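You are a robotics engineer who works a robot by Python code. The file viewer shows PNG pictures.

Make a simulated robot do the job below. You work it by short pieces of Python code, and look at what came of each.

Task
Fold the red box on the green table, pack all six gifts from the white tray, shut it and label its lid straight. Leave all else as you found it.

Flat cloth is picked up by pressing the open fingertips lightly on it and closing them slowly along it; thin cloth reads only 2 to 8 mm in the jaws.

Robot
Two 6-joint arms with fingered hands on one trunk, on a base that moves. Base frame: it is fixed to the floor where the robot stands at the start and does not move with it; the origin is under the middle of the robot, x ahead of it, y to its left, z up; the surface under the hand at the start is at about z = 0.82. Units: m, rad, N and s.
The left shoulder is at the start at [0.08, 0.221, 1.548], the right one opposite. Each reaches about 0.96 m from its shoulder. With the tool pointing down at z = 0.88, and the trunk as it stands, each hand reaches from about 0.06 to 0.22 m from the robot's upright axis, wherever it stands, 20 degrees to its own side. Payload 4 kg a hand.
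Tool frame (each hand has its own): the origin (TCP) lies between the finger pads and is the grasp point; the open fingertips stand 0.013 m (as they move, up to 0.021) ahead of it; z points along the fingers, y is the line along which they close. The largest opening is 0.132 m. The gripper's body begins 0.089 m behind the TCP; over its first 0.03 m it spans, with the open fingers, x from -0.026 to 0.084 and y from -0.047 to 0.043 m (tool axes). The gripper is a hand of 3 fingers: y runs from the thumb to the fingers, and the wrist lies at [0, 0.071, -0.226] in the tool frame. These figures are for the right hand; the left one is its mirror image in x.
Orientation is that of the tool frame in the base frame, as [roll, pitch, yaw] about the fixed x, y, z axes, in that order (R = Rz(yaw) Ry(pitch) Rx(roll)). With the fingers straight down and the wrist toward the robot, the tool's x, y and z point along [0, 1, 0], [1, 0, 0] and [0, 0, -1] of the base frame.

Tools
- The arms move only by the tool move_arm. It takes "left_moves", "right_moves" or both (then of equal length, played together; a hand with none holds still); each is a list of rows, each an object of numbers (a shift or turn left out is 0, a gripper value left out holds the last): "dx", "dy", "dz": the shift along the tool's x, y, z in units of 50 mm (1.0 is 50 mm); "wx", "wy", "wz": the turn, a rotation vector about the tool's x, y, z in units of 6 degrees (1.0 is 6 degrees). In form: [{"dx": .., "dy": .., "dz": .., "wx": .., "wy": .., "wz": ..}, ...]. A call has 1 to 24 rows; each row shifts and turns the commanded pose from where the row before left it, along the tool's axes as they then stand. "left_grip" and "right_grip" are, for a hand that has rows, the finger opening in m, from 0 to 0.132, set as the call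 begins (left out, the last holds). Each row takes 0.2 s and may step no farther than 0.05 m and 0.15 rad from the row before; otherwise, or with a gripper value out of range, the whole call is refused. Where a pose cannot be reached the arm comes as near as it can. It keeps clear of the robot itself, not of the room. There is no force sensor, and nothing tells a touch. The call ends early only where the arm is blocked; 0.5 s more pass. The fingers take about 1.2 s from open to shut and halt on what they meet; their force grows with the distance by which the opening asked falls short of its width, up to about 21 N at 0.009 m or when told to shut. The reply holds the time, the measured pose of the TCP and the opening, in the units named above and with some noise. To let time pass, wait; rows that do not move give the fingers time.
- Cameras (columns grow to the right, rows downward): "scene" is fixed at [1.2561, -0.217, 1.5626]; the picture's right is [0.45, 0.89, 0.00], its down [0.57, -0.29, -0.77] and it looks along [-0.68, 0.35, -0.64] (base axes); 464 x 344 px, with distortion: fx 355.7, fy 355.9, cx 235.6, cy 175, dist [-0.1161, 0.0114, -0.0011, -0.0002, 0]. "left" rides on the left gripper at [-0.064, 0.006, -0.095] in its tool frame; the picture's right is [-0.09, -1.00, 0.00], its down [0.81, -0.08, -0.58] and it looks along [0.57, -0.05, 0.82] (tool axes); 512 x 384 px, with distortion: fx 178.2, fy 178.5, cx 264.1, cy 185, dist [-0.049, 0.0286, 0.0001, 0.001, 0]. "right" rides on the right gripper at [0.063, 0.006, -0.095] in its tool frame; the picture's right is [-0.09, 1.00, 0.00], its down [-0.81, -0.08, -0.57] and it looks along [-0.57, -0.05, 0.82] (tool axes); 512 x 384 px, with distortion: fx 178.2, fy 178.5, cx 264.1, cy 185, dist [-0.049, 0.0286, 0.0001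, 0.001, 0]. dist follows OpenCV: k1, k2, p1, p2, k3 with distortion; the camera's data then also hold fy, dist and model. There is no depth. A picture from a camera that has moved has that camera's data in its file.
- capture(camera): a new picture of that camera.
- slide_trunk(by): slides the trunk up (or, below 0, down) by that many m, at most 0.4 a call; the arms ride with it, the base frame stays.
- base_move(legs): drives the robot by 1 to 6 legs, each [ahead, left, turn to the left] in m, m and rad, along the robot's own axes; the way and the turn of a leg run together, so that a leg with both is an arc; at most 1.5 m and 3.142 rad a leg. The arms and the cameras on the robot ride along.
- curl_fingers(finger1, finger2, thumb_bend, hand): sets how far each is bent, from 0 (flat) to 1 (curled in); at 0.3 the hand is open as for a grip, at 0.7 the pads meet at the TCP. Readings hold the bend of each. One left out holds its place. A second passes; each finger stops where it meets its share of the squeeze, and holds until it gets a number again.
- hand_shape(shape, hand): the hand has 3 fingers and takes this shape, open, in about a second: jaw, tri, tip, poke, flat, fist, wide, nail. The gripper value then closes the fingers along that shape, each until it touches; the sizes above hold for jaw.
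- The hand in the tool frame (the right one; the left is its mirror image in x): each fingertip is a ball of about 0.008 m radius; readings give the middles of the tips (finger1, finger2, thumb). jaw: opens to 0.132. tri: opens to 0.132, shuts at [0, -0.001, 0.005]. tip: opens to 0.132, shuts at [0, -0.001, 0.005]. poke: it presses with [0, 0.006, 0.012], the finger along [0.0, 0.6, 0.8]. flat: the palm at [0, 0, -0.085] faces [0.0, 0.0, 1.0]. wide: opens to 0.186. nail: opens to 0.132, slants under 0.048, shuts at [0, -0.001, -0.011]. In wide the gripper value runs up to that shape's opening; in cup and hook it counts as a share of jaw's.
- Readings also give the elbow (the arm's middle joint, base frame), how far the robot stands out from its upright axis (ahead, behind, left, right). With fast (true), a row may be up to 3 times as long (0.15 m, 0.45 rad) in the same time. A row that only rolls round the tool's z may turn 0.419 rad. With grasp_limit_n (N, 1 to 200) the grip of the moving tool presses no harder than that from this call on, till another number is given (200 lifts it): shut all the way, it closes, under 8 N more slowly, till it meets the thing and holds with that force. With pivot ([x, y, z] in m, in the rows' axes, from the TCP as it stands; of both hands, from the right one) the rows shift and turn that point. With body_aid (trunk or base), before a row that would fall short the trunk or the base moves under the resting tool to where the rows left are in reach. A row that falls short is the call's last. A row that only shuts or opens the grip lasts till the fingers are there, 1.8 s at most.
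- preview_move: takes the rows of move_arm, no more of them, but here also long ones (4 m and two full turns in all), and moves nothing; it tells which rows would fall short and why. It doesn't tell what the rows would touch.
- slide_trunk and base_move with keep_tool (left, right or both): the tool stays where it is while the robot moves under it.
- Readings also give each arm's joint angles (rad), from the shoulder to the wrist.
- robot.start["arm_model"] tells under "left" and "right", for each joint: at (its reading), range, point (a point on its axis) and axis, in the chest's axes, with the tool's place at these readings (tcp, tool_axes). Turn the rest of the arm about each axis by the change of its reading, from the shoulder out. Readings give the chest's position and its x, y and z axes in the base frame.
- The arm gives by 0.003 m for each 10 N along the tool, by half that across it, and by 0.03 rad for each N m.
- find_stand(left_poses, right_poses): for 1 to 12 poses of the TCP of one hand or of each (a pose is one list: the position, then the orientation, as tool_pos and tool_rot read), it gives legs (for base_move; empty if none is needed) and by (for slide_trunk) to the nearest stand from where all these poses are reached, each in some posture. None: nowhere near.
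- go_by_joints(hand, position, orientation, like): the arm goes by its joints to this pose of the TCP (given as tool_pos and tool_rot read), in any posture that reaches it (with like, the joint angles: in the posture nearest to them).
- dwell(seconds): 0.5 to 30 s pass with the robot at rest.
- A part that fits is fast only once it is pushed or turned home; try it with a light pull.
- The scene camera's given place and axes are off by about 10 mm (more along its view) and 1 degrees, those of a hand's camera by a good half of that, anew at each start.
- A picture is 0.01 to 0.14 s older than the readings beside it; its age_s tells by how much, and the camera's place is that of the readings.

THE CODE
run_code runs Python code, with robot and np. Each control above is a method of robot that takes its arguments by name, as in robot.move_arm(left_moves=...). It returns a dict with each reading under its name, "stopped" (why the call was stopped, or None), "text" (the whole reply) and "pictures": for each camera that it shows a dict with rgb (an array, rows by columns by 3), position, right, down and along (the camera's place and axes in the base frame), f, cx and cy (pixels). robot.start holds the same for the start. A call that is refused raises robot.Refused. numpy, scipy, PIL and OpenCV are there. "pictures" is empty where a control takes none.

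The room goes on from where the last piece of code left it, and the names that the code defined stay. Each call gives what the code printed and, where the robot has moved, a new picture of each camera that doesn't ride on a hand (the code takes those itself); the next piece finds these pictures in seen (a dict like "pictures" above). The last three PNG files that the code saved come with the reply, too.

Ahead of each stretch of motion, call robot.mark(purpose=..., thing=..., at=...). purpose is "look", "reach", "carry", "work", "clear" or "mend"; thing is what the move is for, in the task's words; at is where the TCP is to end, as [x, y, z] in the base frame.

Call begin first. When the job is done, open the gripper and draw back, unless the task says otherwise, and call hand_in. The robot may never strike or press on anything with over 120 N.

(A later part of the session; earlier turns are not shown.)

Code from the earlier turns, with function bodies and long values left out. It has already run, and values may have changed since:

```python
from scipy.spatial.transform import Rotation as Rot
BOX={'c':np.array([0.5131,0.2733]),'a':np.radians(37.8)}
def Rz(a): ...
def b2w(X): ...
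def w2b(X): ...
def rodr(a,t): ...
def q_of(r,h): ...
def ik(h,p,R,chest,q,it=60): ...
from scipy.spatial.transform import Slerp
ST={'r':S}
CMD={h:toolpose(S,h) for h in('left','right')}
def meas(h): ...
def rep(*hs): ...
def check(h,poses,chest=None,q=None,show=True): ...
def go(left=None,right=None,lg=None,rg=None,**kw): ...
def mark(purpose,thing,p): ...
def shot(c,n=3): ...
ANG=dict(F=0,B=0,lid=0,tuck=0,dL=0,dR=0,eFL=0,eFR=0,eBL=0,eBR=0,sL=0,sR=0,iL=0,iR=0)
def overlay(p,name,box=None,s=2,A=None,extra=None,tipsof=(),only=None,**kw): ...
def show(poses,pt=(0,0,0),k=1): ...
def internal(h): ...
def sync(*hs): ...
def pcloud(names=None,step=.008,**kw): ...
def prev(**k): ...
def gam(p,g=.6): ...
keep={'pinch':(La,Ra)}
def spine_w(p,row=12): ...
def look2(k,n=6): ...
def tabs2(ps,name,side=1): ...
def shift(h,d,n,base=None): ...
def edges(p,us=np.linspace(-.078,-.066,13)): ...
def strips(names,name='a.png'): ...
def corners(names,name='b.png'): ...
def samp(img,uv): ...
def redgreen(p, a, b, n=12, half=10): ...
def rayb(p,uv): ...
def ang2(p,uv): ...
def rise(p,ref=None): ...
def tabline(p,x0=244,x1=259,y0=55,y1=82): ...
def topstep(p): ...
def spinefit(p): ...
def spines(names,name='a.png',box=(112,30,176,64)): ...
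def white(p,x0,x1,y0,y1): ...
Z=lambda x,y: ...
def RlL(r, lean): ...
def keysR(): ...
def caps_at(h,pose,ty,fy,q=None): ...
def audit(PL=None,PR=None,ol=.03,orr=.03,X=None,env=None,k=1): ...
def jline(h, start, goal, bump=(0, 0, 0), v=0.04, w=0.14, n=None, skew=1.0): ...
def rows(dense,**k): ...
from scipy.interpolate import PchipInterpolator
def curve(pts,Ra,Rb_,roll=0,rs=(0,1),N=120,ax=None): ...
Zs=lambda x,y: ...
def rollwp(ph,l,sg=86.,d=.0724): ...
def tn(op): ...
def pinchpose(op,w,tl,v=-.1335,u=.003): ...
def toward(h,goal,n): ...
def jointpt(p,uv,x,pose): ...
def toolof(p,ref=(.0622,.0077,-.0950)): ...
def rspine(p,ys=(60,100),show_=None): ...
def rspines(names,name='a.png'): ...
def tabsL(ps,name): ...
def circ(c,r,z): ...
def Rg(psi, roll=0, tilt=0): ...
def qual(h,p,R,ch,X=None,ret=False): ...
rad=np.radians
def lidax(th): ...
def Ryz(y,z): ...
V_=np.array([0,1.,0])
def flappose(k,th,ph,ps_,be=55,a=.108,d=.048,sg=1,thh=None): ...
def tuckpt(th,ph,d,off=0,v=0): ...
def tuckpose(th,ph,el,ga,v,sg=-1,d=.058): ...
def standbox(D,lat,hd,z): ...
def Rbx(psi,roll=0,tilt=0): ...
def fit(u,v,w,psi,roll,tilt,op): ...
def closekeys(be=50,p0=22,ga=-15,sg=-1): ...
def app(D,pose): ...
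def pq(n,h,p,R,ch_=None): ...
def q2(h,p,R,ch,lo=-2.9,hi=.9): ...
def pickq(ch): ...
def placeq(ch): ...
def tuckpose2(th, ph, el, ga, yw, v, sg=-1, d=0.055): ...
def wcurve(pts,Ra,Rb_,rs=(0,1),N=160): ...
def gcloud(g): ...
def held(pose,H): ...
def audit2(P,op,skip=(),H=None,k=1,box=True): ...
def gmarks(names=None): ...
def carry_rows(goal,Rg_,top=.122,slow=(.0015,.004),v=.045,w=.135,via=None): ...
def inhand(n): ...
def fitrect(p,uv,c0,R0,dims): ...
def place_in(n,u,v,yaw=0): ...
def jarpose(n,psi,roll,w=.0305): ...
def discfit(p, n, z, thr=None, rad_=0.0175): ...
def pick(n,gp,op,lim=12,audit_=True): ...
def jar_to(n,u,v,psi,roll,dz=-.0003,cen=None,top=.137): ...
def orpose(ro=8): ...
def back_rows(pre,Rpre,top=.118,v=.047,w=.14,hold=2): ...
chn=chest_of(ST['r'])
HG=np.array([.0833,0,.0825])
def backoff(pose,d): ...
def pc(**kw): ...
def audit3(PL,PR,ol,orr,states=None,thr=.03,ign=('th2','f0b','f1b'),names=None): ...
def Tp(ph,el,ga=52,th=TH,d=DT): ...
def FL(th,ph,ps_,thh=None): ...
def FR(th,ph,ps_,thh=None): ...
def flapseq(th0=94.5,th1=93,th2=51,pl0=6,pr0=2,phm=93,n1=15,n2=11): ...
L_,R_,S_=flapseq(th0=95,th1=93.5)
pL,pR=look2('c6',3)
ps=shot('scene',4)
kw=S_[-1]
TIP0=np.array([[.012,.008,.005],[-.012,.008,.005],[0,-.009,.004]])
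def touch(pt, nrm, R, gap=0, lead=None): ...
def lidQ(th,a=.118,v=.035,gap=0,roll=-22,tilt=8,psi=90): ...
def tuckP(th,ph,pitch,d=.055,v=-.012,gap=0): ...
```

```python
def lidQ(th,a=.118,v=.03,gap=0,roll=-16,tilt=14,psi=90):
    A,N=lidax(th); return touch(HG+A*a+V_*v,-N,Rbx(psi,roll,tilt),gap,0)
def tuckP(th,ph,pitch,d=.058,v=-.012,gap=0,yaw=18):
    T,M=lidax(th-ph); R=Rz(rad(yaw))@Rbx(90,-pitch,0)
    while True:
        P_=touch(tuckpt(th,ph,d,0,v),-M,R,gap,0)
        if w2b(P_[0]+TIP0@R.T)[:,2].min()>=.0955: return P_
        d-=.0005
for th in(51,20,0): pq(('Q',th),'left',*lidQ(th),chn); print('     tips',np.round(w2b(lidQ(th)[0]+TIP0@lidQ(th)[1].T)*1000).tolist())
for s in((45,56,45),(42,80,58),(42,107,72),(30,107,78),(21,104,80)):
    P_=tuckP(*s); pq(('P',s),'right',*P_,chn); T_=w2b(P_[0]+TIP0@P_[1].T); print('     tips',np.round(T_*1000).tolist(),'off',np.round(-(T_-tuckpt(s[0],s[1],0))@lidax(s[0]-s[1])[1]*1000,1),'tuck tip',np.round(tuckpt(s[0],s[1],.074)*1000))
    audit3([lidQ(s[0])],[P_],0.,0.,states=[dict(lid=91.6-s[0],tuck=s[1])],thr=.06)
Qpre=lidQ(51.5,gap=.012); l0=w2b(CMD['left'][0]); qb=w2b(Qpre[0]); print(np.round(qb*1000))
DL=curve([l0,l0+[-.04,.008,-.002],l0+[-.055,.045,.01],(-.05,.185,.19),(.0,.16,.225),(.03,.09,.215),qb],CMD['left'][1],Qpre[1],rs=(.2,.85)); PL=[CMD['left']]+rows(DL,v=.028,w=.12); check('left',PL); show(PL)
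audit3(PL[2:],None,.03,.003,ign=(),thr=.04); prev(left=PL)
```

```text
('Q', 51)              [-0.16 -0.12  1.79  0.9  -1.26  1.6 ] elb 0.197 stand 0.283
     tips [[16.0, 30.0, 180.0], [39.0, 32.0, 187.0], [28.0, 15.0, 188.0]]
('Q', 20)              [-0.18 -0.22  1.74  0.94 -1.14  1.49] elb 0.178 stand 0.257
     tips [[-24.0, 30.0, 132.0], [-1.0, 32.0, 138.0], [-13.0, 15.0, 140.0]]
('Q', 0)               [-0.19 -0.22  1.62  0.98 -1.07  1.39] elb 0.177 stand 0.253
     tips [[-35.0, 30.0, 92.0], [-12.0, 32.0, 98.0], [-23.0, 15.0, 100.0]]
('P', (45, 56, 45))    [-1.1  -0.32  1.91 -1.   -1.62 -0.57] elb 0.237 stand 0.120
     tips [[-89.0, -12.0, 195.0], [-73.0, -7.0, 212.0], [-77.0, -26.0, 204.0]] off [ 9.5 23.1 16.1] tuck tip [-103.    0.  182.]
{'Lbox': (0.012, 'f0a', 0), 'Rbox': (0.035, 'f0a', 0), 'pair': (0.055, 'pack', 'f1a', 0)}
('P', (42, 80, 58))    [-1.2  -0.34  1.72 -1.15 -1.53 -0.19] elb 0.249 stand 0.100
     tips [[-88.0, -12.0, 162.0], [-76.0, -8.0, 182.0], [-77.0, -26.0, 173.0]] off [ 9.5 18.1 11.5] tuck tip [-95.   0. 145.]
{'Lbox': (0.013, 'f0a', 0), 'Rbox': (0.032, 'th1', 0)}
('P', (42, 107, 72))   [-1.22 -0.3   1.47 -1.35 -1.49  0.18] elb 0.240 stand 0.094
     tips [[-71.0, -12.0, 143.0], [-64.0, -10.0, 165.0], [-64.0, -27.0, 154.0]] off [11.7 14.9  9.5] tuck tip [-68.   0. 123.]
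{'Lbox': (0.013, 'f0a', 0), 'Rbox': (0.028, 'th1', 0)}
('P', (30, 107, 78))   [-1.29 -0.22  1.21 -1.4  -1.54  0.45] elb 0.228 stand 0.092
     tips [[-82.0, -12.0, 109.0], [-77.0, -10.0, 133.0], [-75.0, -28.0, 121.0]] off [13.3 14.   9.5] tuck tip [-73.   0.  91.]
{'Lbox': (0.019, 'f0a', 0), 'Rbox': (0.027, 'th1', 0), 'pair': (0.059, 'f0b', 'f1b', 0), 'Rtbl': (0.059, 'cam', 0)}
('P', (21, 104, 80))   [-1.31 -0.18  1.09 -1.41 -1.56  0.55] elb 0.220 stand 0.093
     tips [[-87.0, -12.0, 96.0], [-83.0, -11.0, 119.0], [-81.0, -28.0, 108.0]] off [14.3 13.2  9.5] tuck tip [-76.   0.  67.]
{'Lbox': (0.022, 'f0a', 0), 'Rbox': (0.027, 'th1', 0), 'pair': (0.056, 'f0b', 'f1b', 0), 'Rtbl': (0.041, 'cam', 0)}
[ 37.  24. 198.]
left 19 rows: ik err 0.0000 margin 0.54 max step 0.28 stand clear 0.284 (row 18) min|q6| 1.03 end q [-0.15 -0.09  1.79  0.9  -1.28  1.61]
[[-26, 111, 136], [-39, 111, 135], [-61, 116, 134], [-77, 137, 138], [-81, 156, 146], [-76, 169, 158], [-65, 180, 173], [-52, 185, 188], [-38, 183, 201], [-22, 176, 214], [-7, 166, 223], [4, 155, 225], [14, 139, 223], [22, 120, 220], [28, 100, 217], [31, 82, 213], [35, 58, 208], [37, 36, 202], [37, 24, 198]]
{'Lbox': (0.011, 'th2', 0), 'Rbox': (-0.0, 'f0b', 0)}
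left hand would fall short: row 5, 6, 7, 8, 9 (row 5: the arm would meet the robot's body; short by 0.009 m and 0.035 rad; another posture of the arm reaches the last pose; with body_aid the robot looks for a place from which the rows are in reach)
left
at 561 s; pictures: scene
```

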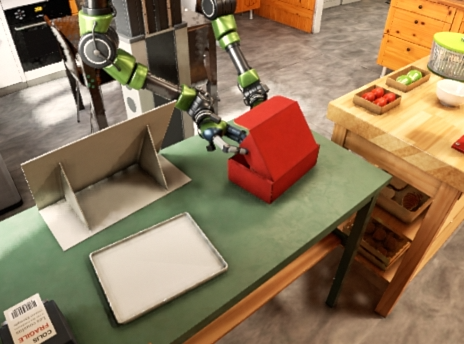

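```python
def multi(keys,N=200):
    # keys: (box-frame TCP, R); smooth in place, piecewise in turn
    pts=np.array([k[0] for k in keys],float); Rs=Rot.from_matrix(np.array([k[1] for k in keys])); d=np.r_[0,np.cumsum(np.linalg.norm(np.diff(pts,axis=0),axis=1)+.15*(Rs[1:]*Rs[:-1].inv()).magnitude())]
    f=PchipInterpolator(d,pts); rv=(Rs*Rs[0].inv()).as_rotvec(); g=PchipInterpolator(d,rv)
    return [(b2w(f(s)),Rot.from_rotvec(g(s)).as_matrix()@keys[0][1]) for s in np.linspace(0,d[-1],N)]
def qs(h,P):
    q=q_of(ST['r'],h); o=[]
    for p,R in P: q,e=ik(h,p,R,chn,q); o.append(q)
    return np.array(o)
RL0=CMD['left'][1]; pv=lambda a:rodr(Rz(BOX['a'])@[0,1,0],rad(a))
for yw1,yw2,pt2 in((4,16,10),(5,20,20)):
    keys=[(l0,RL0),(l0+[-.036,.008,-.001],Rz(rad(yw1))@RL0),((-.058,.165,.142),Rz(rad(yw2))@pv(pt2)@RL0),((-.015,.185,.185),Rz(rad(12))@pv(50)@RL0),((.035,.14,.215),Rz(rad(4))@pv(70)@RL0),(qb,Qpre[1])]
    PL=[CMD['left']]+rows(multi(keys),v=.028,w=.12); check('left',PL); show(PL); print(np.round(qs('left',PL)[:,:2].T,2))
    audit3(PL[2:],None,.03,.003,ign=(),thr=.04); prev(left=PL)
```

```text
left 20 rows: ik err 0.0000 margin 0.03 max step 0.45 stand clear 0.278 (row 2) min|q6| 0.54 end q [-0.15 -0.09  1.79  0.9  -1.28  1.61]
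[[-26, 111, 136], [-39, 112, 135], [-61, 117, 135], [-62, 136, 136], [-60, 156, 139], [-56, 168, 144], [-51, 174, 151], [-45, 178, 157], [-38, 181, 165], [-30, 183, 172], [-21, 185, 180], [-10, 184, 188], [6, 177, 199], [23, 162, 209], [35, 139, 215], [36, 112, 214], [36, 85, 211], [37, 58, 207], [37, 36, 201], [37, 24, 198]]
[[-0.06 -0.09 -0.18 -0.27 -0.29 -0.18 -0.06  0.04  0.11  0.16  0.19  0.2   0.17  0.13  0.08  0.03 -0.03 -0.08 -0.13 -0.15]
 [-0.33 -0.36 -0.4  -0.44 -0.49 -0.55 -0.59 -0.61 -0.61 -0.59 -0.55 -0.49 -0.4  -0.29 -0.2  -0.16 -0.14 -0.12 -0.1  -0.1 ]]
{'Lbox': (-0.004, 'th2', 1), 'Rbox': (-0.0, 'f0b', 0)}
left hand would fall short: row 5 (row 5: joint 4 at its end (1 is at the shoulder); short by 0.006 m and 0.052 rad; another posture of the arm reaches the last pose; with body_aid the robot looks for a place from which the rows are in reach)
left 
left 20 rows: ik err 0.0974 margin 0.00 max step 0.76 stand clear 0.261 (row 5) min|q6| 0.31 end q [-0.15 -0.09  1.79  0.9  -1.28  1.61]
[[-26, 111, 136], [-39, 112, 135], [-61, 117, 135], [-62, 131, 136], [-61, 143, 137], [-60, 155, 139], [-58, 165, 142], [-53, 172, 148], [-45, 177, 157], [-35, 181, 167], [-23, 184, 178], [-11, 184, 188], [5, 177, 199], [23, 163, 209], [35, 140, 215], [36, 112, 214], [36, 85, 211], [37, 59, 207], [37, 36, 201], [37, 24, 198]]
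[[-0.06 -0.1  -0.22 -0.37 -0.45 -0.49 -0.38 -0.21 -0.03  0.1   0.17  0.2   0.18  0.13  0.08  0.03 -0.03 -0.08 -0.13 -0.15]
 [-0.33 -0.36 -0.41 -0.44 -0.49 -0.53 -0.58 -0.61 -0.62 -0.6  -0.56 -0.49 -0.4  -0.29 -0.2  -0.16 -0.14 -0.12 -0.1  -0.1 ]]
{'Lbox': (-0.003, 'th2', 1), 'Rbox': (-0.0, 'f0b', 0)}
left hand would fall short: row 5 (row 5: joint 4 at its end (1 is at the shoulder); short by 0.007 m and 0.087 rad; another posture of the arm reaches the last pose; with body_aid the robot looks for a place from which the rows are in reach)
left
at 561 s; pictures: scene
```

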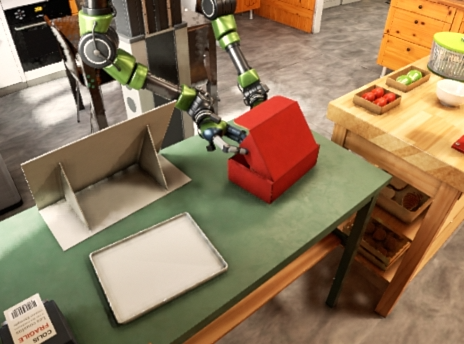

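```python
for yw1,yw2,pt2,yw3 in((2,8,5,10),(3,9,12,10),(2,6,18,8)):
    keys=[(l0,RL0),(l0+[-.044,.005,-.001],Rz(rad(yw1))@RL0),((-.066,.155,.142),Rz(rad(yw2))@pv(pt2)@RL0),((-.012,.172,.178),Rz(rad(yw3))@pv(48)@RL0),((.036,.135,.213),Rz(rad(4))@pv(70)@RL0),(qb,Qpre[1])]
    PL=[CMD['left']]+rows(multi(keys),v=.026,w=.12); check('left',PL); show(PL); print(np.round(qs('left',PL)[:,[0,1,3]].T,2))
    audit3(PL[2:],None,.026,.003,ign=(),thr=.04); prev(left=PL)
```

```text
left 20 rows: ik err 0.0000 margin 0.41 max step 0.32 stand clear 0.280 (row 2) min|q6| 0.74 end q [-0.15 -0.09  1.79  0.9  -1.28  1.61]
[[-26, 111, 136], [-38, 111, 135], [-59, 113, 135], [-70, 129, 136], [-66, 154, 141], [-60, 161, 148], [-52, 165, 153], [-44, 168, 158], [-36, 170, 163], [-27, 171, 168], [-17, 172, 175], [-5, 171, 183], [10, 164, 194], [26, 153, 206], [36, 132, 213], [36, 107, 212], [37, 81, 210], [37, 56, 206], [37, 35, 201], [37, 24, 198]]
[[-0.06 -0.07 -0.11 -0.11  0.05  0.11  0.14  0.15  0.16  0.16  0.16  0.15  0.13  0.1   0.06  0.01 -0.04 -0.09 -0.13 -0.15]
 [-0.33 -0.35 -0.4  -0.44 -0.49 -0.55 -0.58 -0.59 -0.59 -0.57 -0.53 -0.47 -0.38 -0.28 -0.19 -0.16 -0.14 -0.12 -0.1  -0.1 ]
 [ 2.32  2.34  2.41  2.46  2.3   2.12  1.93  1.71  1.48  1.26  1.08  0.93  0.83  0.78  0.78  0.81  0.84  0.86  0.88  0.89]]
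{'Lbox': (0.002, 'th1', 8), 'Rbox': (-0.0, 'f0b', 0)}
every row is in reach
left 
left 20 rows: ik err 0.0000 margin 0.31 max step 0.33 stand clear 0.279 (row 2) min|q6| 0.72 end q [-0.15 -0.09  1.79  0.9  -1.28  1.61]
[[-26, 111, 136], [-37, 111, 135], [-58, 113, 135], [-70, 126, 136], [-68, 146, 139], [-65, 157, 144], [-58, 162, 149], [-48, 166, 155], [-38, 169, 162], [-26, 171, 169], [-14, 172, 176], [-1, 170, 186], [14, 162, 197], [29, 150, 208], [36, 129, 213], [37, 104, 212], [37, 80, 210], [37, 55, 206], [37, 35, 201], [37, 24, 198]]
[[-0.06 -0.08 -0.14 -0.19 -0.07  0.03  0.1   0.13  0.15  0.16  0.16  0.14  0.12  0.09  0.05  0.01 -0.04 -0.09 -0.13 -0.15]
 [-0.33 -0.35 -0.4  -0.45 -0.52 -0.57 -0.6  -0.6  -0.59 -0.57 -0.52 -0.45 -0.36 -0.26 -0.19 -0.16 -0.13 -0.12 -0.1  -0.1 ]
 [ 2.32  2.35  2.45  2.56  2.4   2.16  1.9   1.65  1.42  1.21  1.03  0.9   0.81  0.77  0.79  0.81  0.84  0.86  0.88  0.89]]
{'Lbox': (0.001, 'th1', 8), 'Rbox': (-0.0, 'f0b', 0)}
every row is in reach
left 
left 19 rows: ik err 0.0000 margin 0.45 max step 0.31 stand clear 0.280 (row 2) min|q6| 0.82 end q [-0.15 -0.09  1.79  0.9  -1.28  1.61]
[[-26, 111, 136], [-38, 111, 135], [-60, 113, 135], [-70, 127, 136], [-68, 142, 138], [-66, 154, 141], [-61, 160, 146], [-50, 165, 154], [-36, 169, 162], [-21, 172, 172], [-6, 171, 182], [10, 165, 194], [26, 154, 206], [36, 133, 213], [36, 108, 212], [37, 82, 210], [37, 57, 206], [37, 35, 201], [37, 24, 198]]
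[[-0.06 -0.08 -0.12 -0.09  0.05  0.15  0.19  0.21  0.2   0.2   0.18  0.15  0.11  0.06  0.01 -0.04 -0.09 -0.13 -0.15]
 [-0.33 -0.36 -0.4  -0.46 -0.53 -0.57 -0.6  -0.6  -0.58 -0.54 -0.47 -0.39 -0.29 -0.2  -0.16 -0.14 -0.12 -0.1  -0.1 ]
 [ 2.32  2.35  2.42  2.39  2.16  1.93  1.72  1.51  1.3   1.11  0.96  0.85  0.79  0.78  0.81  0.83  0.86  0.88  0.89]]
{'Lbox': (0.003, 'th1', 7), 'Rbox': (-0.0, 'f0b', 0)}
every row is in reach
left
at 561 s; pictures: scene
```

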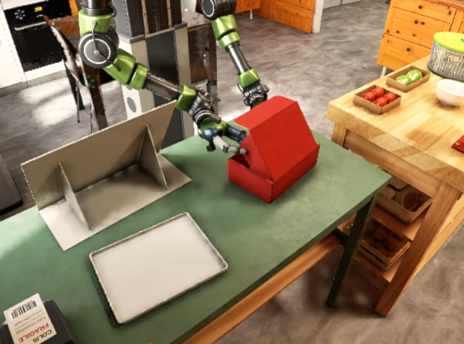

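```python
keys=[(l0,RL0),(l0+[-.044,.005,-.001],Rz(rad(2))@RL0),((-.066,.165,.141),Rz(rad(9))@pv(6)@RL0),((-.008,.19,.176),Rz(rad(14))@pv(48)@RL0),((.04,.148,.213),Rz(rad(6))@pv(70)@RL0),(qb,Qpre[1])]
PL=[CMD['left']]+rows(multi(keys),v=.027,w=.12); check('left',PL); show(PL); print(np.round(qs('left',PL)[:,[0,1,3]].T,2))
audit3(PL[2:],None,.026,.003,ign=(),thr=.04); audit3(PL[5:],None,.026,.003,ign=(),thr=.04); prev(left=PL)
```

```text
left 21 rows: ik err 0.0000 margin 0.43 max step 0.32 stand clear 0.280 (row 2) min|q6| 0.73 end q [-0.15 -0.09  1.79  0.9  -1.28  1.61]
[[-26, 111, 136], [-38, 111, 135], [-60, 113, 135], [-70, 130, 136], [-68, 156, 139], [-62, 171, 144], [-54, 177, 149], [-46, 182, 154], [-37, 185, 159], [-27, 188, 164], [-17, 189, 170], [-6, 190, 177], [8, 185, 188], [24, 175, 200], [37, 159, 211], [40, 134, 213], [40, 108, 212], [39, 82, 210], [38, 57, 206], [37, 35, 201], [37, 24, 198]]
[[-0.06 -0.07 -0.12 -0.09  0.08  0.17  0.19  0.19  0.2   0.2   0.2   0.19  0.17  0.14  0.11  0.07  0.02 -0.03 -0.08 -0.13 -0.15]
 [-0.33 -0.35 -0.4  -0.44 -0.48 -0.54 -0.57 -0.59 -0.59 -0.58 -0.55 -0.49 -0.42 -0.33 -0.23 -0.17 -0.15 -0.13 -0.11 -0.1  -0.1 ]
 [ 2.32  2.34  2.41  2.44  2.28  2.12  1.97  1.79  1.57  1.34  1.14  0.97  0.85  0.79  0.77  0.8   0.82  0.84  0.86  0.88  0.89]]
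{'Lbox': (0.004, 'th2', 1), 'Rbox': (-0.0, 'f0b', 0)}
{'Lbox': (0.012, 'f0b', 15), 'Rbox': (-0.0, 'f0b', 0)}
every row is in reach
left
at 561 s; pictures: scene
```

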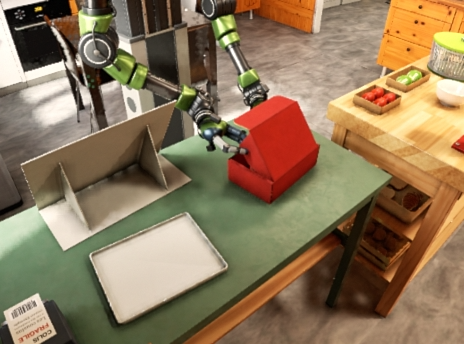

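```python
keys[1]=(l0+[-.049,.004,-.001],Rz(rad(2))@RL0); keys[2]=((-.070,.165,.141),Rz(rad(9.5))@pv(6)@RL0)
PL=[CMD['left']]+rows(multi(keys),v=.027,w=.12); prev(left=PL); audit3(PL[2:],None,.026,.003,ign=(),thr=.04)
mark('reach','lid of the red box',lidQ(51)[0])
go(left=PL[:13],lg=.026); print(np.round(w2b(meas('left')[0])*1000),np.round(w2b(CMD['left'][0])*1000))
assert np.linalg.norm(meas('left')[0]-CMD['left'][0])<.008
go(left=PL[13:],lg=0.); rep()
pL,pR=look2('c7',3); ps=shot('scene',4)
overlay(gam(pL,.7),'a.png',s=2,only=['lid','tuck','sL','sR']); overlay(gam(pR,.6),'b.png',s=2,only=['lid','tuck','dR','dL','iR','sR']); overlay(ps,'c.png',box=(180,20,380,230),s=5,only=['lid','tuck','dR','sR'])
```

```text
every row is in reach
left 
{'Lbox': (0.011, 'th2', 1), 'Rbox': (-0.0, 'f0b', 0)}
[  8. 185. 188.] [  7. 186. 187.]
left tcp(box) [ 41.5  22.5 199.6] err [ 4.7 -1.7  1.6] [ 0.  -0.4  0.2] open 0.0 bend [0.72, 0.72, 0.7] q [-0.17 -0.1   1.79  0.89 -1.26  1.62]
    tips(box) [[54.8, 26.0, 197.6], [31.4, 23.6, 190.8], [42.4, 17.8, 197.7]] local [[-12.4, 3.9, 4.8], [12.0, 3.2, 5.1], [0.0, -4.1, 3.1]]
right tcp(box) [ -27.9 -111.3  139.1] err [-1.6 -0.3  1.9] [0.3 0.1 0.2] open 0.0018 bend [0.71, 0.71, 0.69] q [-0.95 -0.27  1.28 -1.55 -1.45  0.35]
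    tips(box) [[-27.0, -104.9, 125.7], [-22.3, -105.2, 148.5], [-22.7, -121.1, 138.8]] local [[12.1, 7.5, 4.3], [-11.0, 4.2, 4.3], [0.6, -10.4, 4.0]]
t 567.5 chest [0.1087, 0.128, 1.5832] base [0.1061, 0.1302, 0.331]
at 573 s; pictures: scene, a.png, b.png, c.png
```

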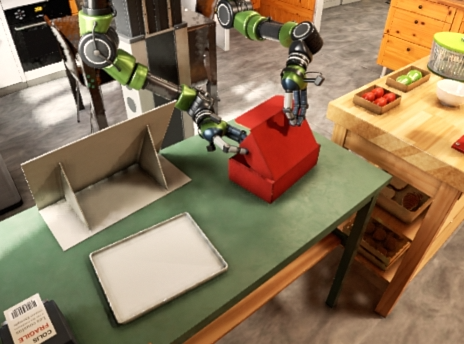

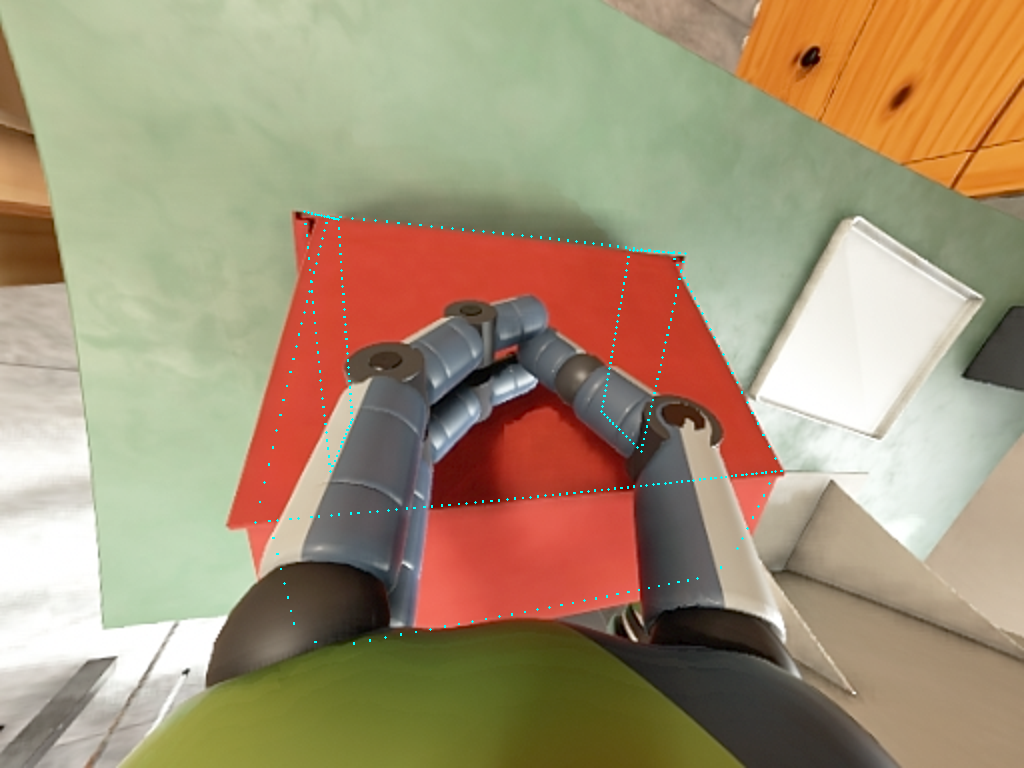

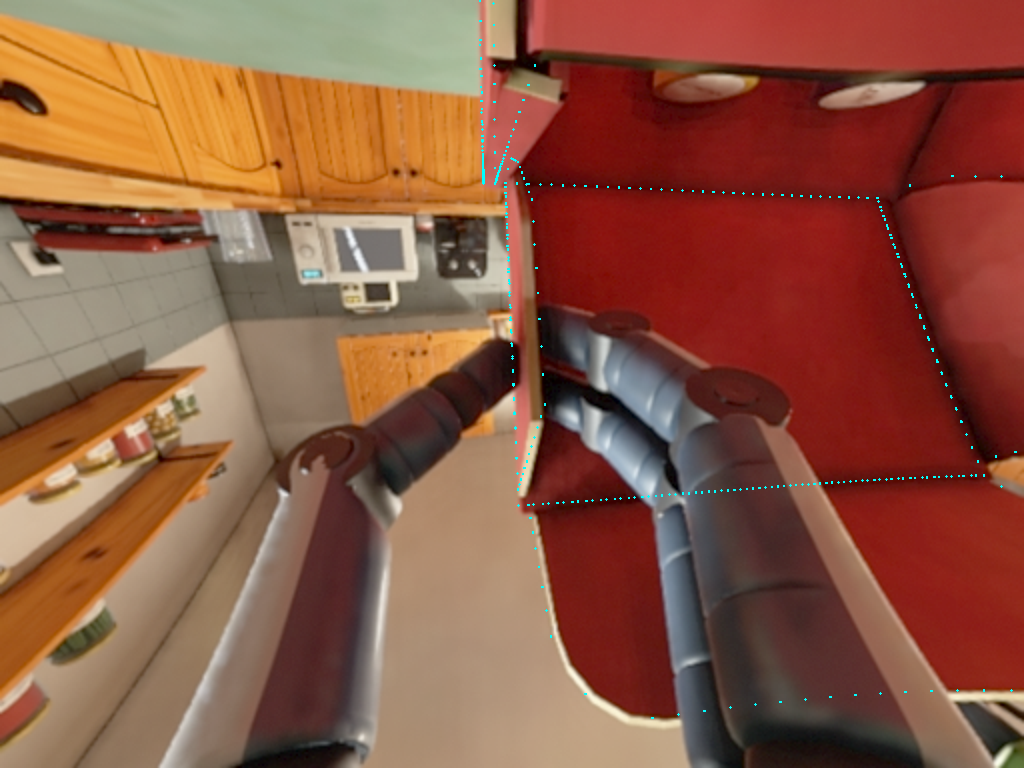

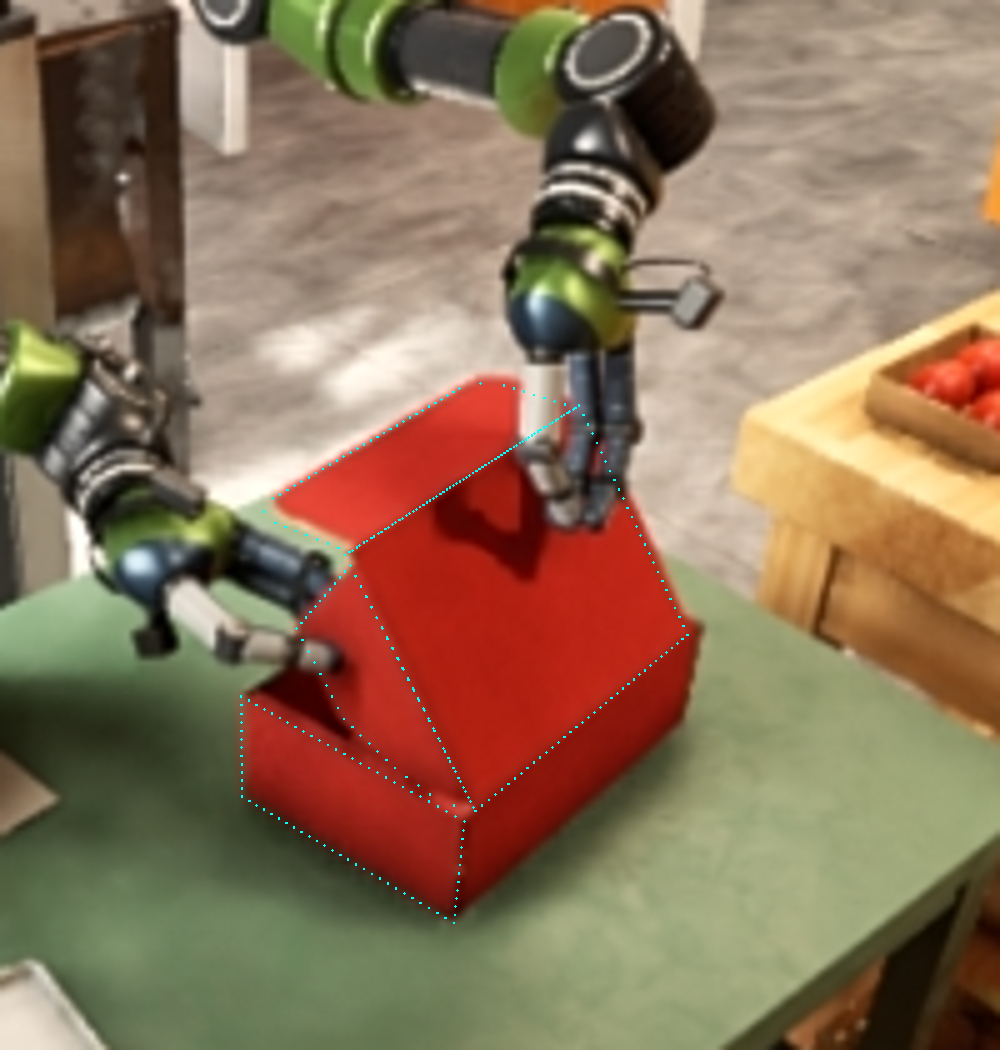

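```python
print(internal('left'),internal('right')); sync(); rep('left')
BOX['c']=b2w((0,.0015,0))[:2]; XB=pcloud(None,.005)
r0=w2b(CMD['right'][0]); RR0=CMD['right'][1]; Ppre=tuckP(46,56,45,gap=.010); pb_=w2b(Ppre[0]); print(np.round(pb_*1000))
Rmid=Slerp([0,1],Rot.from_matrix([RR0,Ppre[1]]))
keys=[(r0,RR0),(r0+[-.05,-.002,.004],RR0),((-.118,-.09,.165),Rmid(.3).as_matrix()),((-.124,-.05,.212),Rmid(.75).as_matrix()),((-.105,-.028,.222),Rmid(.95).as_matrix()),(pb_,Ppre[1])]
PR=[CMD['right']]*3+rows(multi(keys),v=.024,w=.11); check('right',PR); show(PR); n=len(PR)
ths=np.r_[51,51,51,51,51,51,51,np.linspace(51,46,n-7)]
PL=toward('left',lidQ(51.5,gap=.001),3)+[lidQ(t) for t in ths[3:]]; check('left',PL)
audit3(PL[5:],PR[5:],0.,.026,states=[dict(lid=91.6-t) for t in ths[5:]],ign=(),thr=.05); prev(left=PL,right=PR)
```

```text
[ 0.002   0.     -0.0001] [-0.0014  0.0012 -0.    ]
left tcp(box) [ 41.5  22.5 199.6] err [ 2.8 -1.   1.7] [ 0.  -0.4  0.2] open 0.0 bend [0.72, 0.72, 0.7] q [-0.17 -0.1   1.79  0.89 -1.26  1.62]
    tips(box) [[54.8, 26.0, 197.6], [31.4, 23.6, 190.8], [42.4, 17.8, 197.7]] local [[-12.4, 3.9, 4.8], [12.0, 3.2, 5.1], [0.0, -4.1, 3.1]]
t 567.5 chest [0.1087, 0.128, 1.5832] base [0.1061, 0.1302, 0.331]
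[-82. -18. 219.]
right 14 rows: ik err 0.0000 margin 0.26 max step 0.17 stand clear 0.030 (row 5) min|q6| 1.46 end q [-1.1  -0.31  1.94 -1.   -1.64 -0.6 ]
[[-27, -111, 137], [-27, -111, 137], [-27, -111, 137], [-38, -111, 137], [-58, -112, 139], [-81, -112, 142], [-102, -105, 150], [-117, -93, 162], [-121, -78, 180], [-123, -64, 199], [-124, -47, 214], [-109, -31, 222], [-92, -21, 221], [-82, -18, 219]]
left 14 rows: ik err 0.0000 margin 0.74 max step 0.02 stand clear 0.273 (row 13) min|q6| 1.24 end q [-0.15 -0.14  1.79  0.91 -1.24  1.58]
{'Lbox': (0.002, 'f0b', 0), 'Rbox': (0.01, 'th2', 4), 'Rstand': (0.04, 'neck', 1)}
every row is in reach
left
at 579 s; pictures: scene
```

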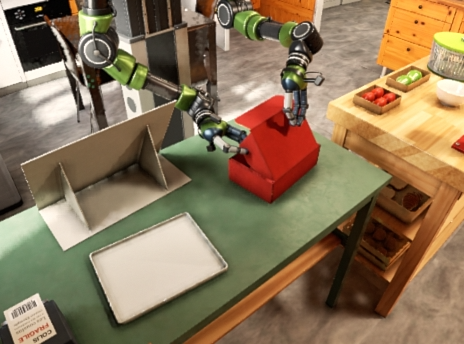

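```python
TIP0=np.array([[.012,.0105,.005],[-.012,.0105,.005],[0,-.0105,.004]])
PL=toward('left',lidQ(51.5),3); go(left=PL,lg=.004)
PR=PR[2:]; n=len(PR); ths=np.r_[51.5,51.5,51.5,51.3,51,np.linspace(50.5,46,n-5)]; PL=[lidQ(t) for t in ths]
mark('reach','tuck flap of the red box',Ppre[0])
go(left=PL[:6],right=PR[:6],rg=.026); go(left=PL[6:],right=PR[6:],rg=.004); rep()
pL,pR=look2('c8',3); ps=shot('scene',4); ANG.update(lid=91.6-46,dL=88.,dR=88.)
overlay(gam(pL,.7),'a.png',s=2,only=['lid','tuck','sL','sR']); overlay(gam(pR,.6),'b.png',s=2,only=['lid','tuck','dR','dL','F','iR','iL']); overlay(ps,'c.png',box=(180,20,380,230),s=5,only=['lid','tuck','dR','sR'])
```

```text
left tcp(box) [ 20.3  22.7 183.4] err [ 2.   0.9 -1. ] [ 0.1 -0.4  0.1] open 0.0039 bend [0.69, 0.69, 0.69] q [-0.17 -0.15  1.8   0.9  -1.23  1.59]
    tips(box) [[33.4, 32.5, 179.1], [10.4, 29.5, 173.9], [21.3, 10.4, 182.8]] local [[-12.1, 10.5, 5.5], [11.6, 8.9, 4.5], [0.0, -11.8, 3.7]]
right tcp(box) [-81.  -19.  217.1] err [ 0.9 -0.9 -2.4] [ 0.2  0.1 -0.2] open 0.0037 bend [0.69, 0.69, 0.69] q [-1.1  -0.32  1.95 -1.   -1.64 -0.6 ]
    tips(box) [[-88.8, -11.7, 205.0], [-72.2, -5.6, 221.8], [-74.6, -27.8, 214.2]] local [[12.2, 9.3, 4.9], [-12.1, 10.1, 5.5], [-0.4, -10.3, 4.4]]
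t 586.6 chest [0.1083, 0.1291, 1.5828] base [0.1062, 0.1302, 0.331]
at 587 s; pictures: scene, a.png, b.png, c.png
```

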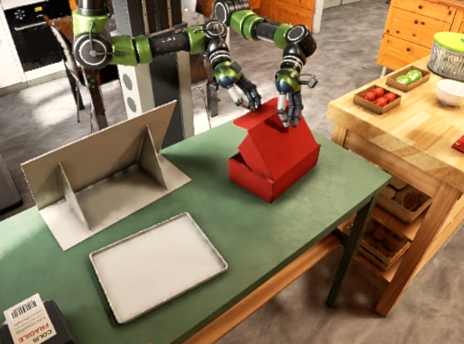

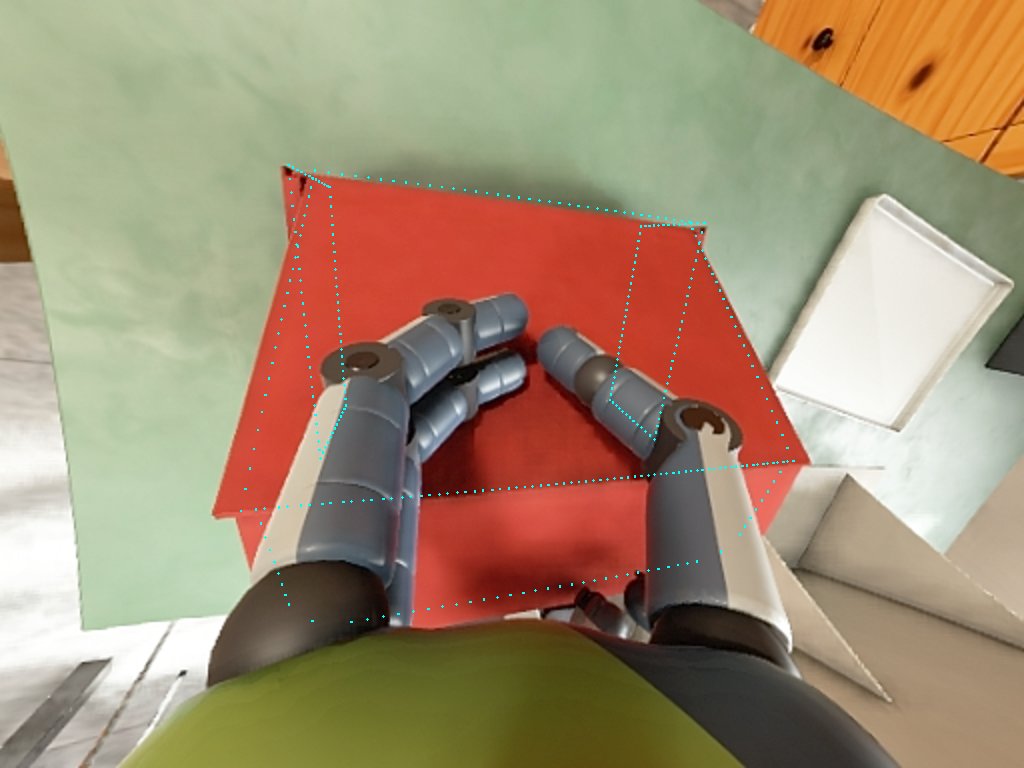

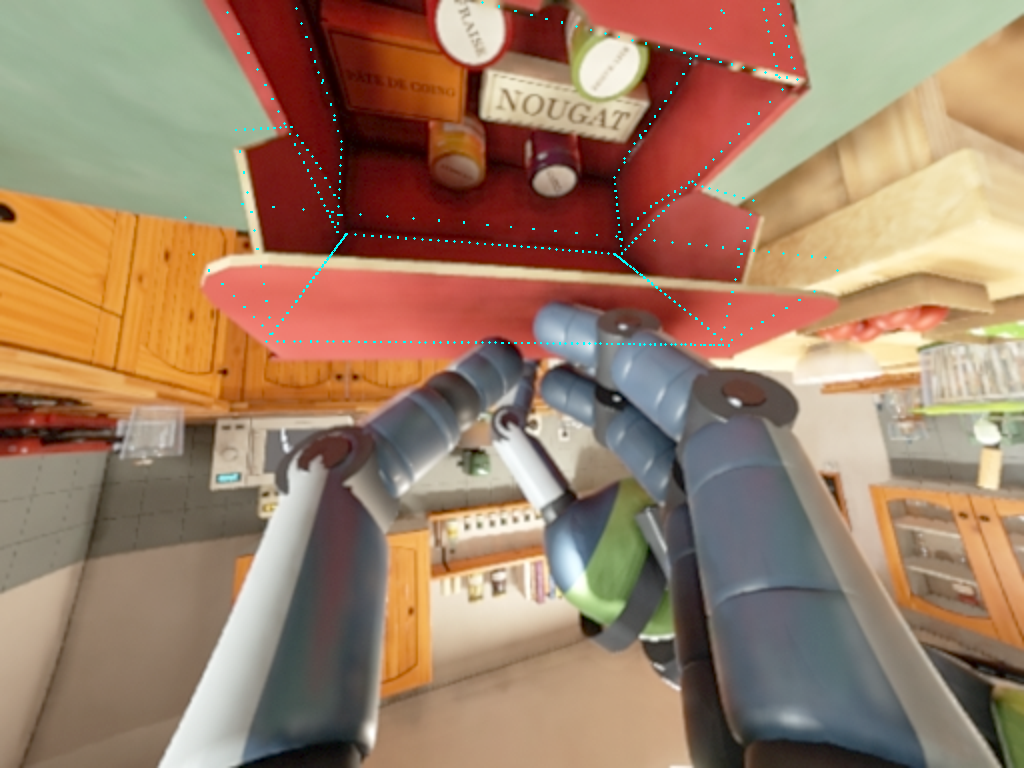

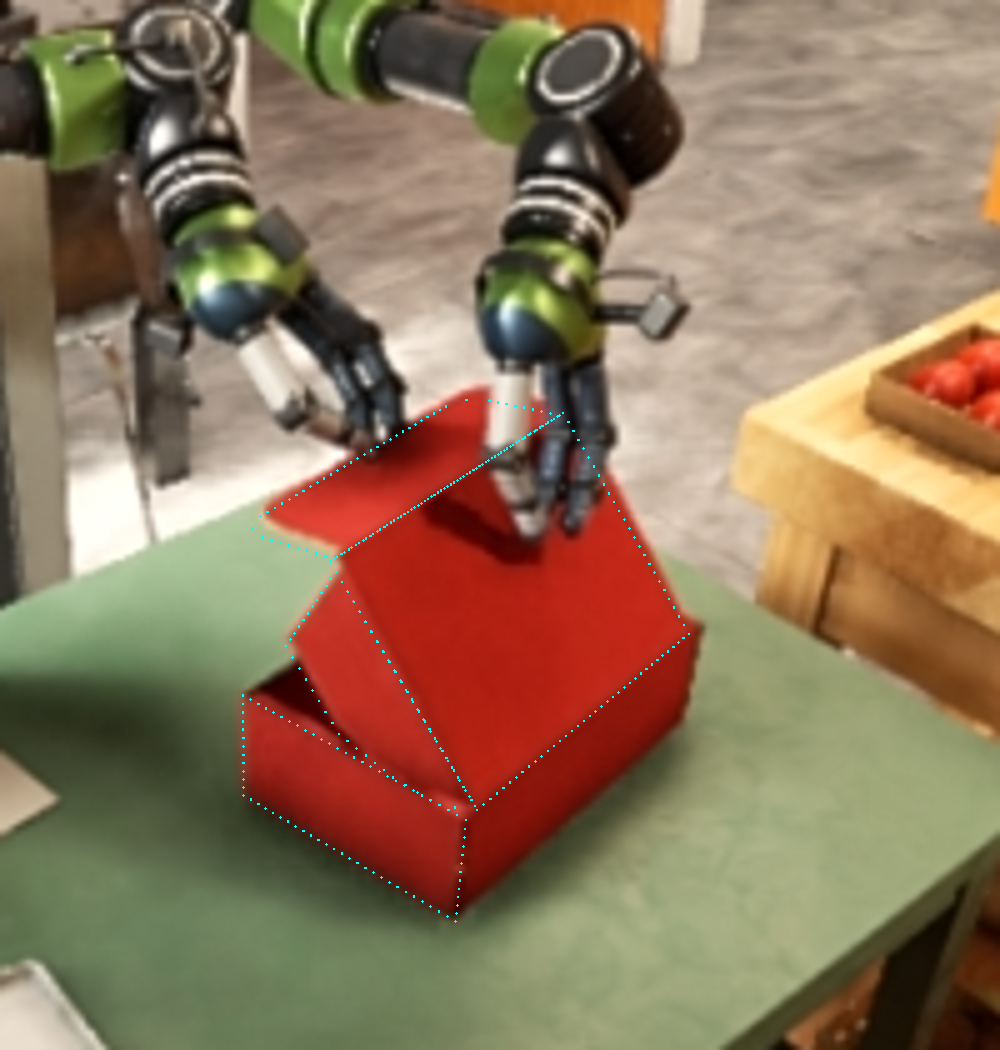

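```python
ez=lambda n:(lambda w:np.cumsum(w)/w.sum())(np.r_[.45,.85,np.ones(n-4),.85,.45])
sq=[(46-6*s,56+51*s,45+27*s) for s in ez(12)]
PR=[tuckP(46,56,45,gap=.004)]+[tuckP(*s) for s in sq]; PL=[lidQ(45.5)]+[lidQ(s[0]-.7) for s in sq]
check('right',PR); show(PR); prev(left=PL,right=PR)
mark('work','tuck flap of the red box: bend it in behind the front wall',PR[-1][0])
go(left=PL,right=PR); rep()
pL,pR=look2('c9',3); ps=shot('scene',4); keep['c9s']=ps; kw=dict(lid=91.6-40,tuck=107)
overlay(gam(pL,.7),'a.png',s=2,only=['lid','tuck','sL','sR'],**kw); overlay(gam(pR,.6),'b.png',s=2,only=['tuck','dR','dL','F','iR','iL'],**kw); overlay(ps,'c.png',box=(200,80,340,220),s=7,only=['lid','tuck','dR','sR'],**kw)
```

```text
right 13 rows: ik err 0.0000 margin 0.39 max step 0.08 stand clear 0.093 (row 12) min|q6| 1.49 end q [-1.22 -0.29  1.45 -1.35 -1.49  0.2 ]
[[-80, -20, 214], [-80, -21, 207], [-81, -21, 201], [-82, -21, 195], [-82, -21, 189], [-81, -21, 182], [-81, -21, 176], [-79, -22, 171], [-78, -22, 166], [-77, -22, 161], [-75, -22, 156], [-74, -22, 153], [-73, -22, 151]]
every row is in reach
left 
left tcp(box) [  8.5  20.7 175.7] err [ 0.4 -1.1  0.7] [-0.  -0.4  0.3] open 0.0039 bend [0.69, 0.68, 0.69] q [-0.18 -0.18  1.8   0.9  -1.2   1.57]
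    tips(box) [[21.6, 30.5, 171.4], [-1.7, 28.1, 165.0], [9.6, 8.4, 175.1]] local [[-12.1, 10.5, 5.5], [12.2, 9.8, 5.4], [0.0, -11.8, 3.7]]
right tcp(box) [-72.9 -21.9 150.7] err [-0.2  0.4 -0.1] [-0.1  0.2  0. ] open 0.0025 bend [0.69, 0.69, 0.69] q [-1.23 -0.3   1.46 -1.34 -1.5   0.2 ]
    tips(box) [[-74.0, -12.3, 137.5], [-67.5, -9.5, 160.5], [-66.1, -30.0, 149.3]] local [[11.9, 9.5, 6.0], [-12.1, 10.1, 5.5], [0.1, -9.8, 4.2]]
t 589.8 chest [0.1081, 0.1286, 1.5813] base [0.1061, 0.1302, 0.331]
at 590 s; pictures: scene, a.png, b.png, c.png
```

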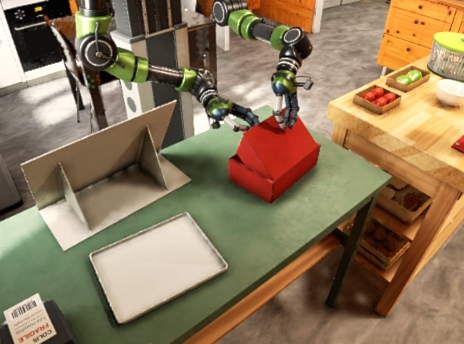

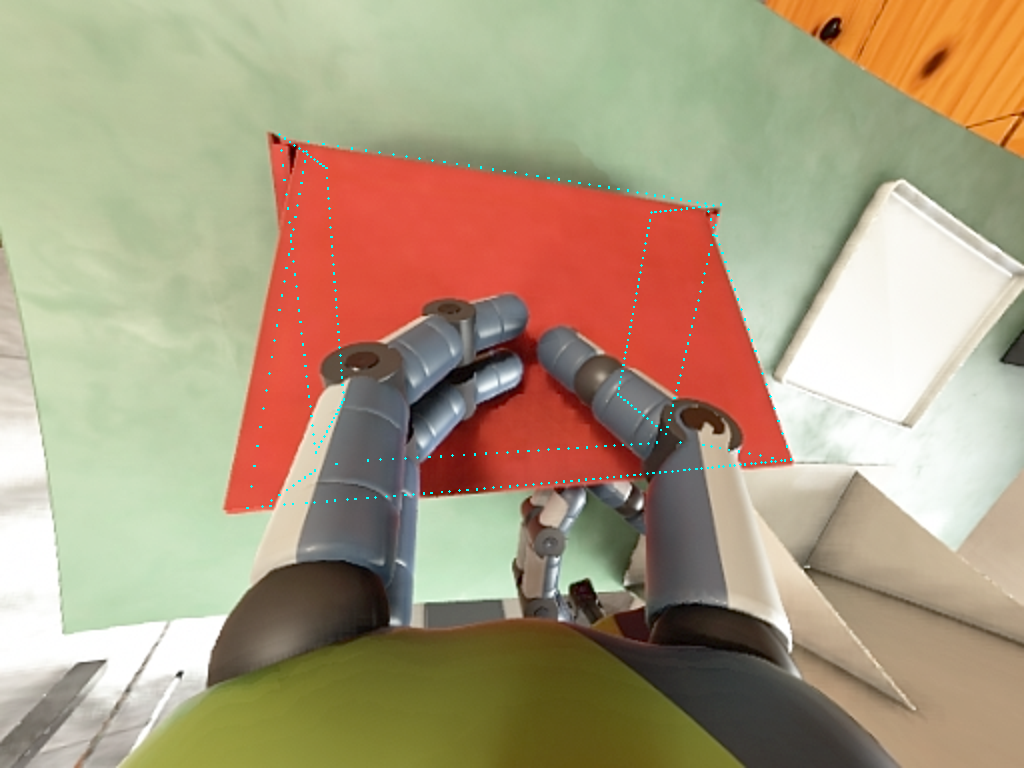

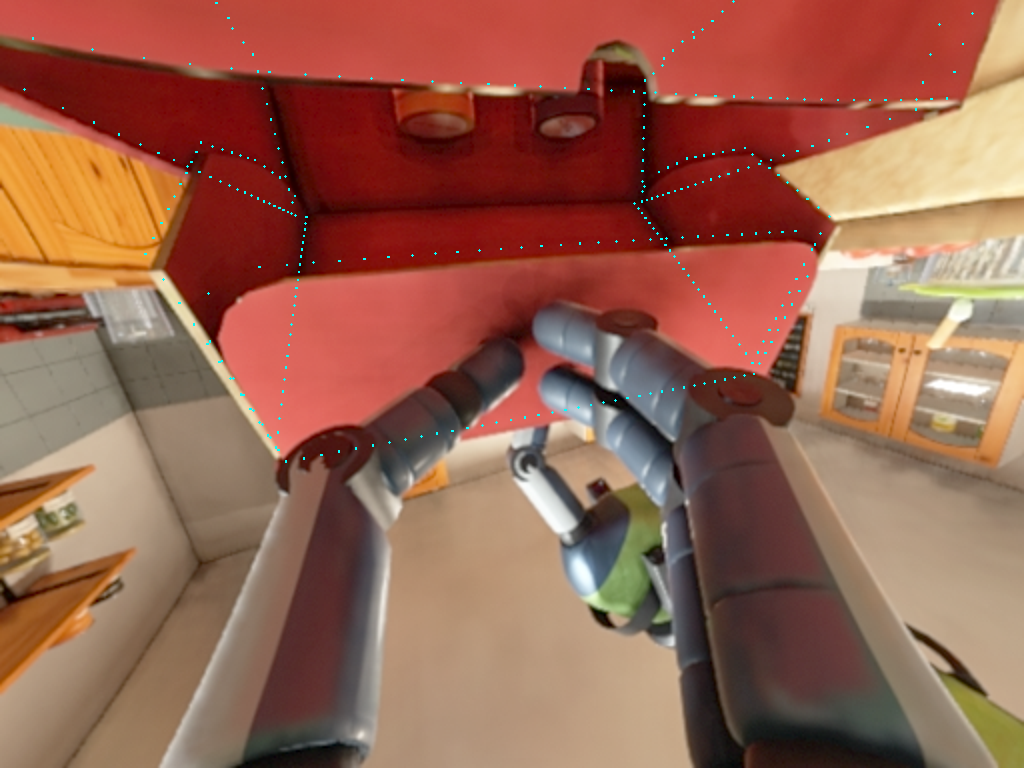

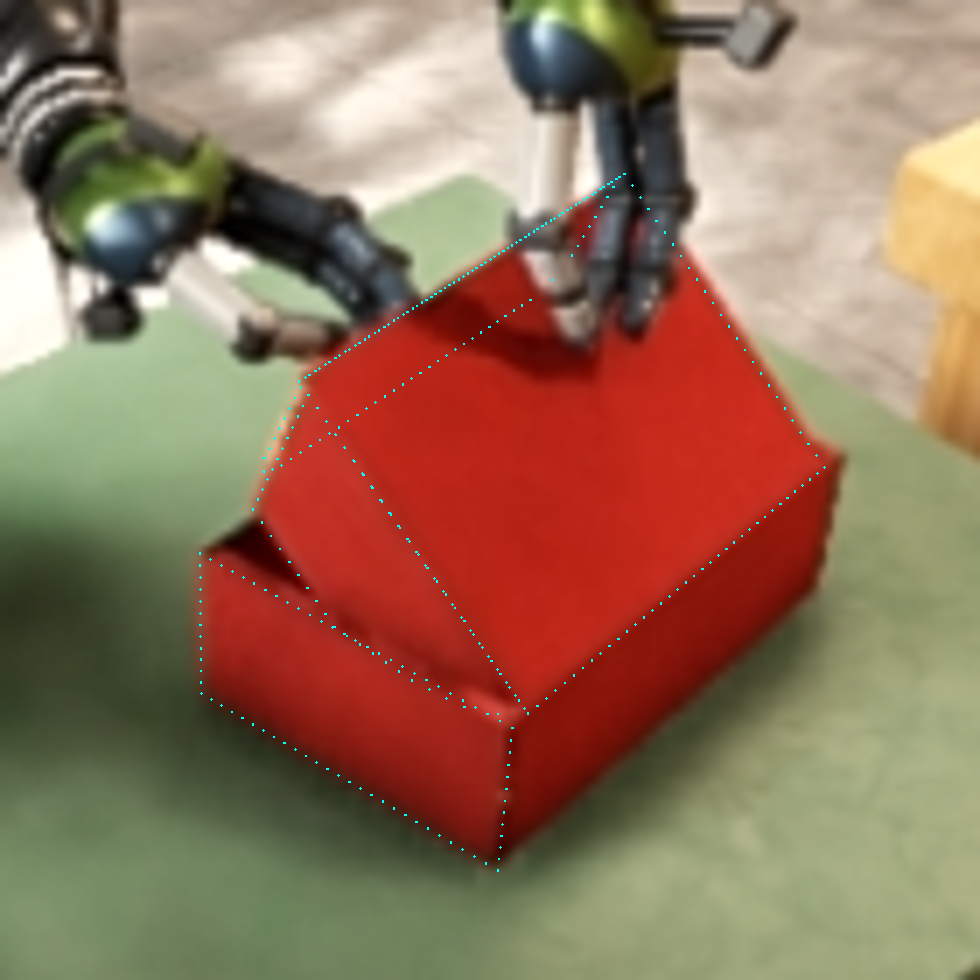

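```python
sq=[(40-22*s,np.interp(40-22*s,[18,26,40],[101.5,107,107]),72+8*s) for s in ez(9)]
PR=[tuckP(*s) for s in sq]; PL=[lidQ(s[0]-.7) for s in sq]
check('right',PR); show(PR); print(np.round([tuckpt(s[0],s[1],.074)[[0,2]]*1000 for s in sq]).tolist()); prev(left=PL,right=PR)
mark('work','lid of the red box: lower it with the tuck flap inside',PL[-1][0])
go(left=PL,right=PR); rep()
pL,pR=look2('d0',3); ps=shot('scene',4); kw=dict(lid=91.6-18,tuck=101.5)
overlay(gam(pL,.7),'a.png',s=2,only=['lid','sL','sR','F'],**kw); overlay(gam(pR,.6),'b.png',s=2,only=['tuck','F'],**kw); overlay(ps,'c.png',box=(200,80,340,220),s=7,only=['lid','dR','sR'],**kw)
```

```text
right 9 rows: ik err 0.0000 margin 0.44 max step 0.06 stand clear 0.090 (row 8) min|q6| 1.49 end q [-1.32 -0.19  1.1  -1.41 -1.56  0.55]
[[-74, -22, 147], [-77, -22, 140], [-80, -22, 132], [-82, -23, 124], [-84, -23, 116], [-86, -23, 108], [-87, -23, 108], [-89, -23, 109], [-89, -23, 108]]
[[-70.0, 114.0], [-71.0, 108.0], [-72.0, 100.0], [-73.0, 92.0], [-73.0, 84.0], [-74.0, 76.0], [-76.0, 69.0], [-78.0, 62.0], [-78.0, 59.0]]
every row is in reach
left 
left tcp(box) [-13.7  22.4 140. ] err [2.7 0.6 2.9] [ 0.1 -0.5  0.2] open 0.0045 bend [0.69, 0.7, 0.69] q [-0.2  -0.22  1.74  0.93 -1.12  1.49]
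    tips(box) [[-0.6, 32.1, 135.7], [-23.7, 29.0, 129.5], [-12.7, 10.1, 139.4]] local [[-12.1, 10.5, 5.5], [12.0, 9.0, 5.4], [0.0, -11.8, 3.7]]
right tcp(box) [-91.4 -24.1 107. ] err [-2.2 -1.2 -1.5] [-0.   0.5 -0.1] open 0.0037 bend [0.69, 0.69, 0.68] q [-1.33 -0.2   1.12 -1.39 -1.57  0.55]
    tips(box) [[-90.8, -13.8, 94.2], [-87.2, -12.1, 117.9], [-84.5, -32.7, 106.7]] local [[11.9, 9.5, 6.0], [-12.1, 10.1, 5.5], [-0.4, -10.3, 3.9]]
t 592.3 chest [0.1079, 0.1288, 1.5813] base [0.1061, 0.1302, 0.331]
at 592 s; pictures: scene, a.png, b.png, c.png
```

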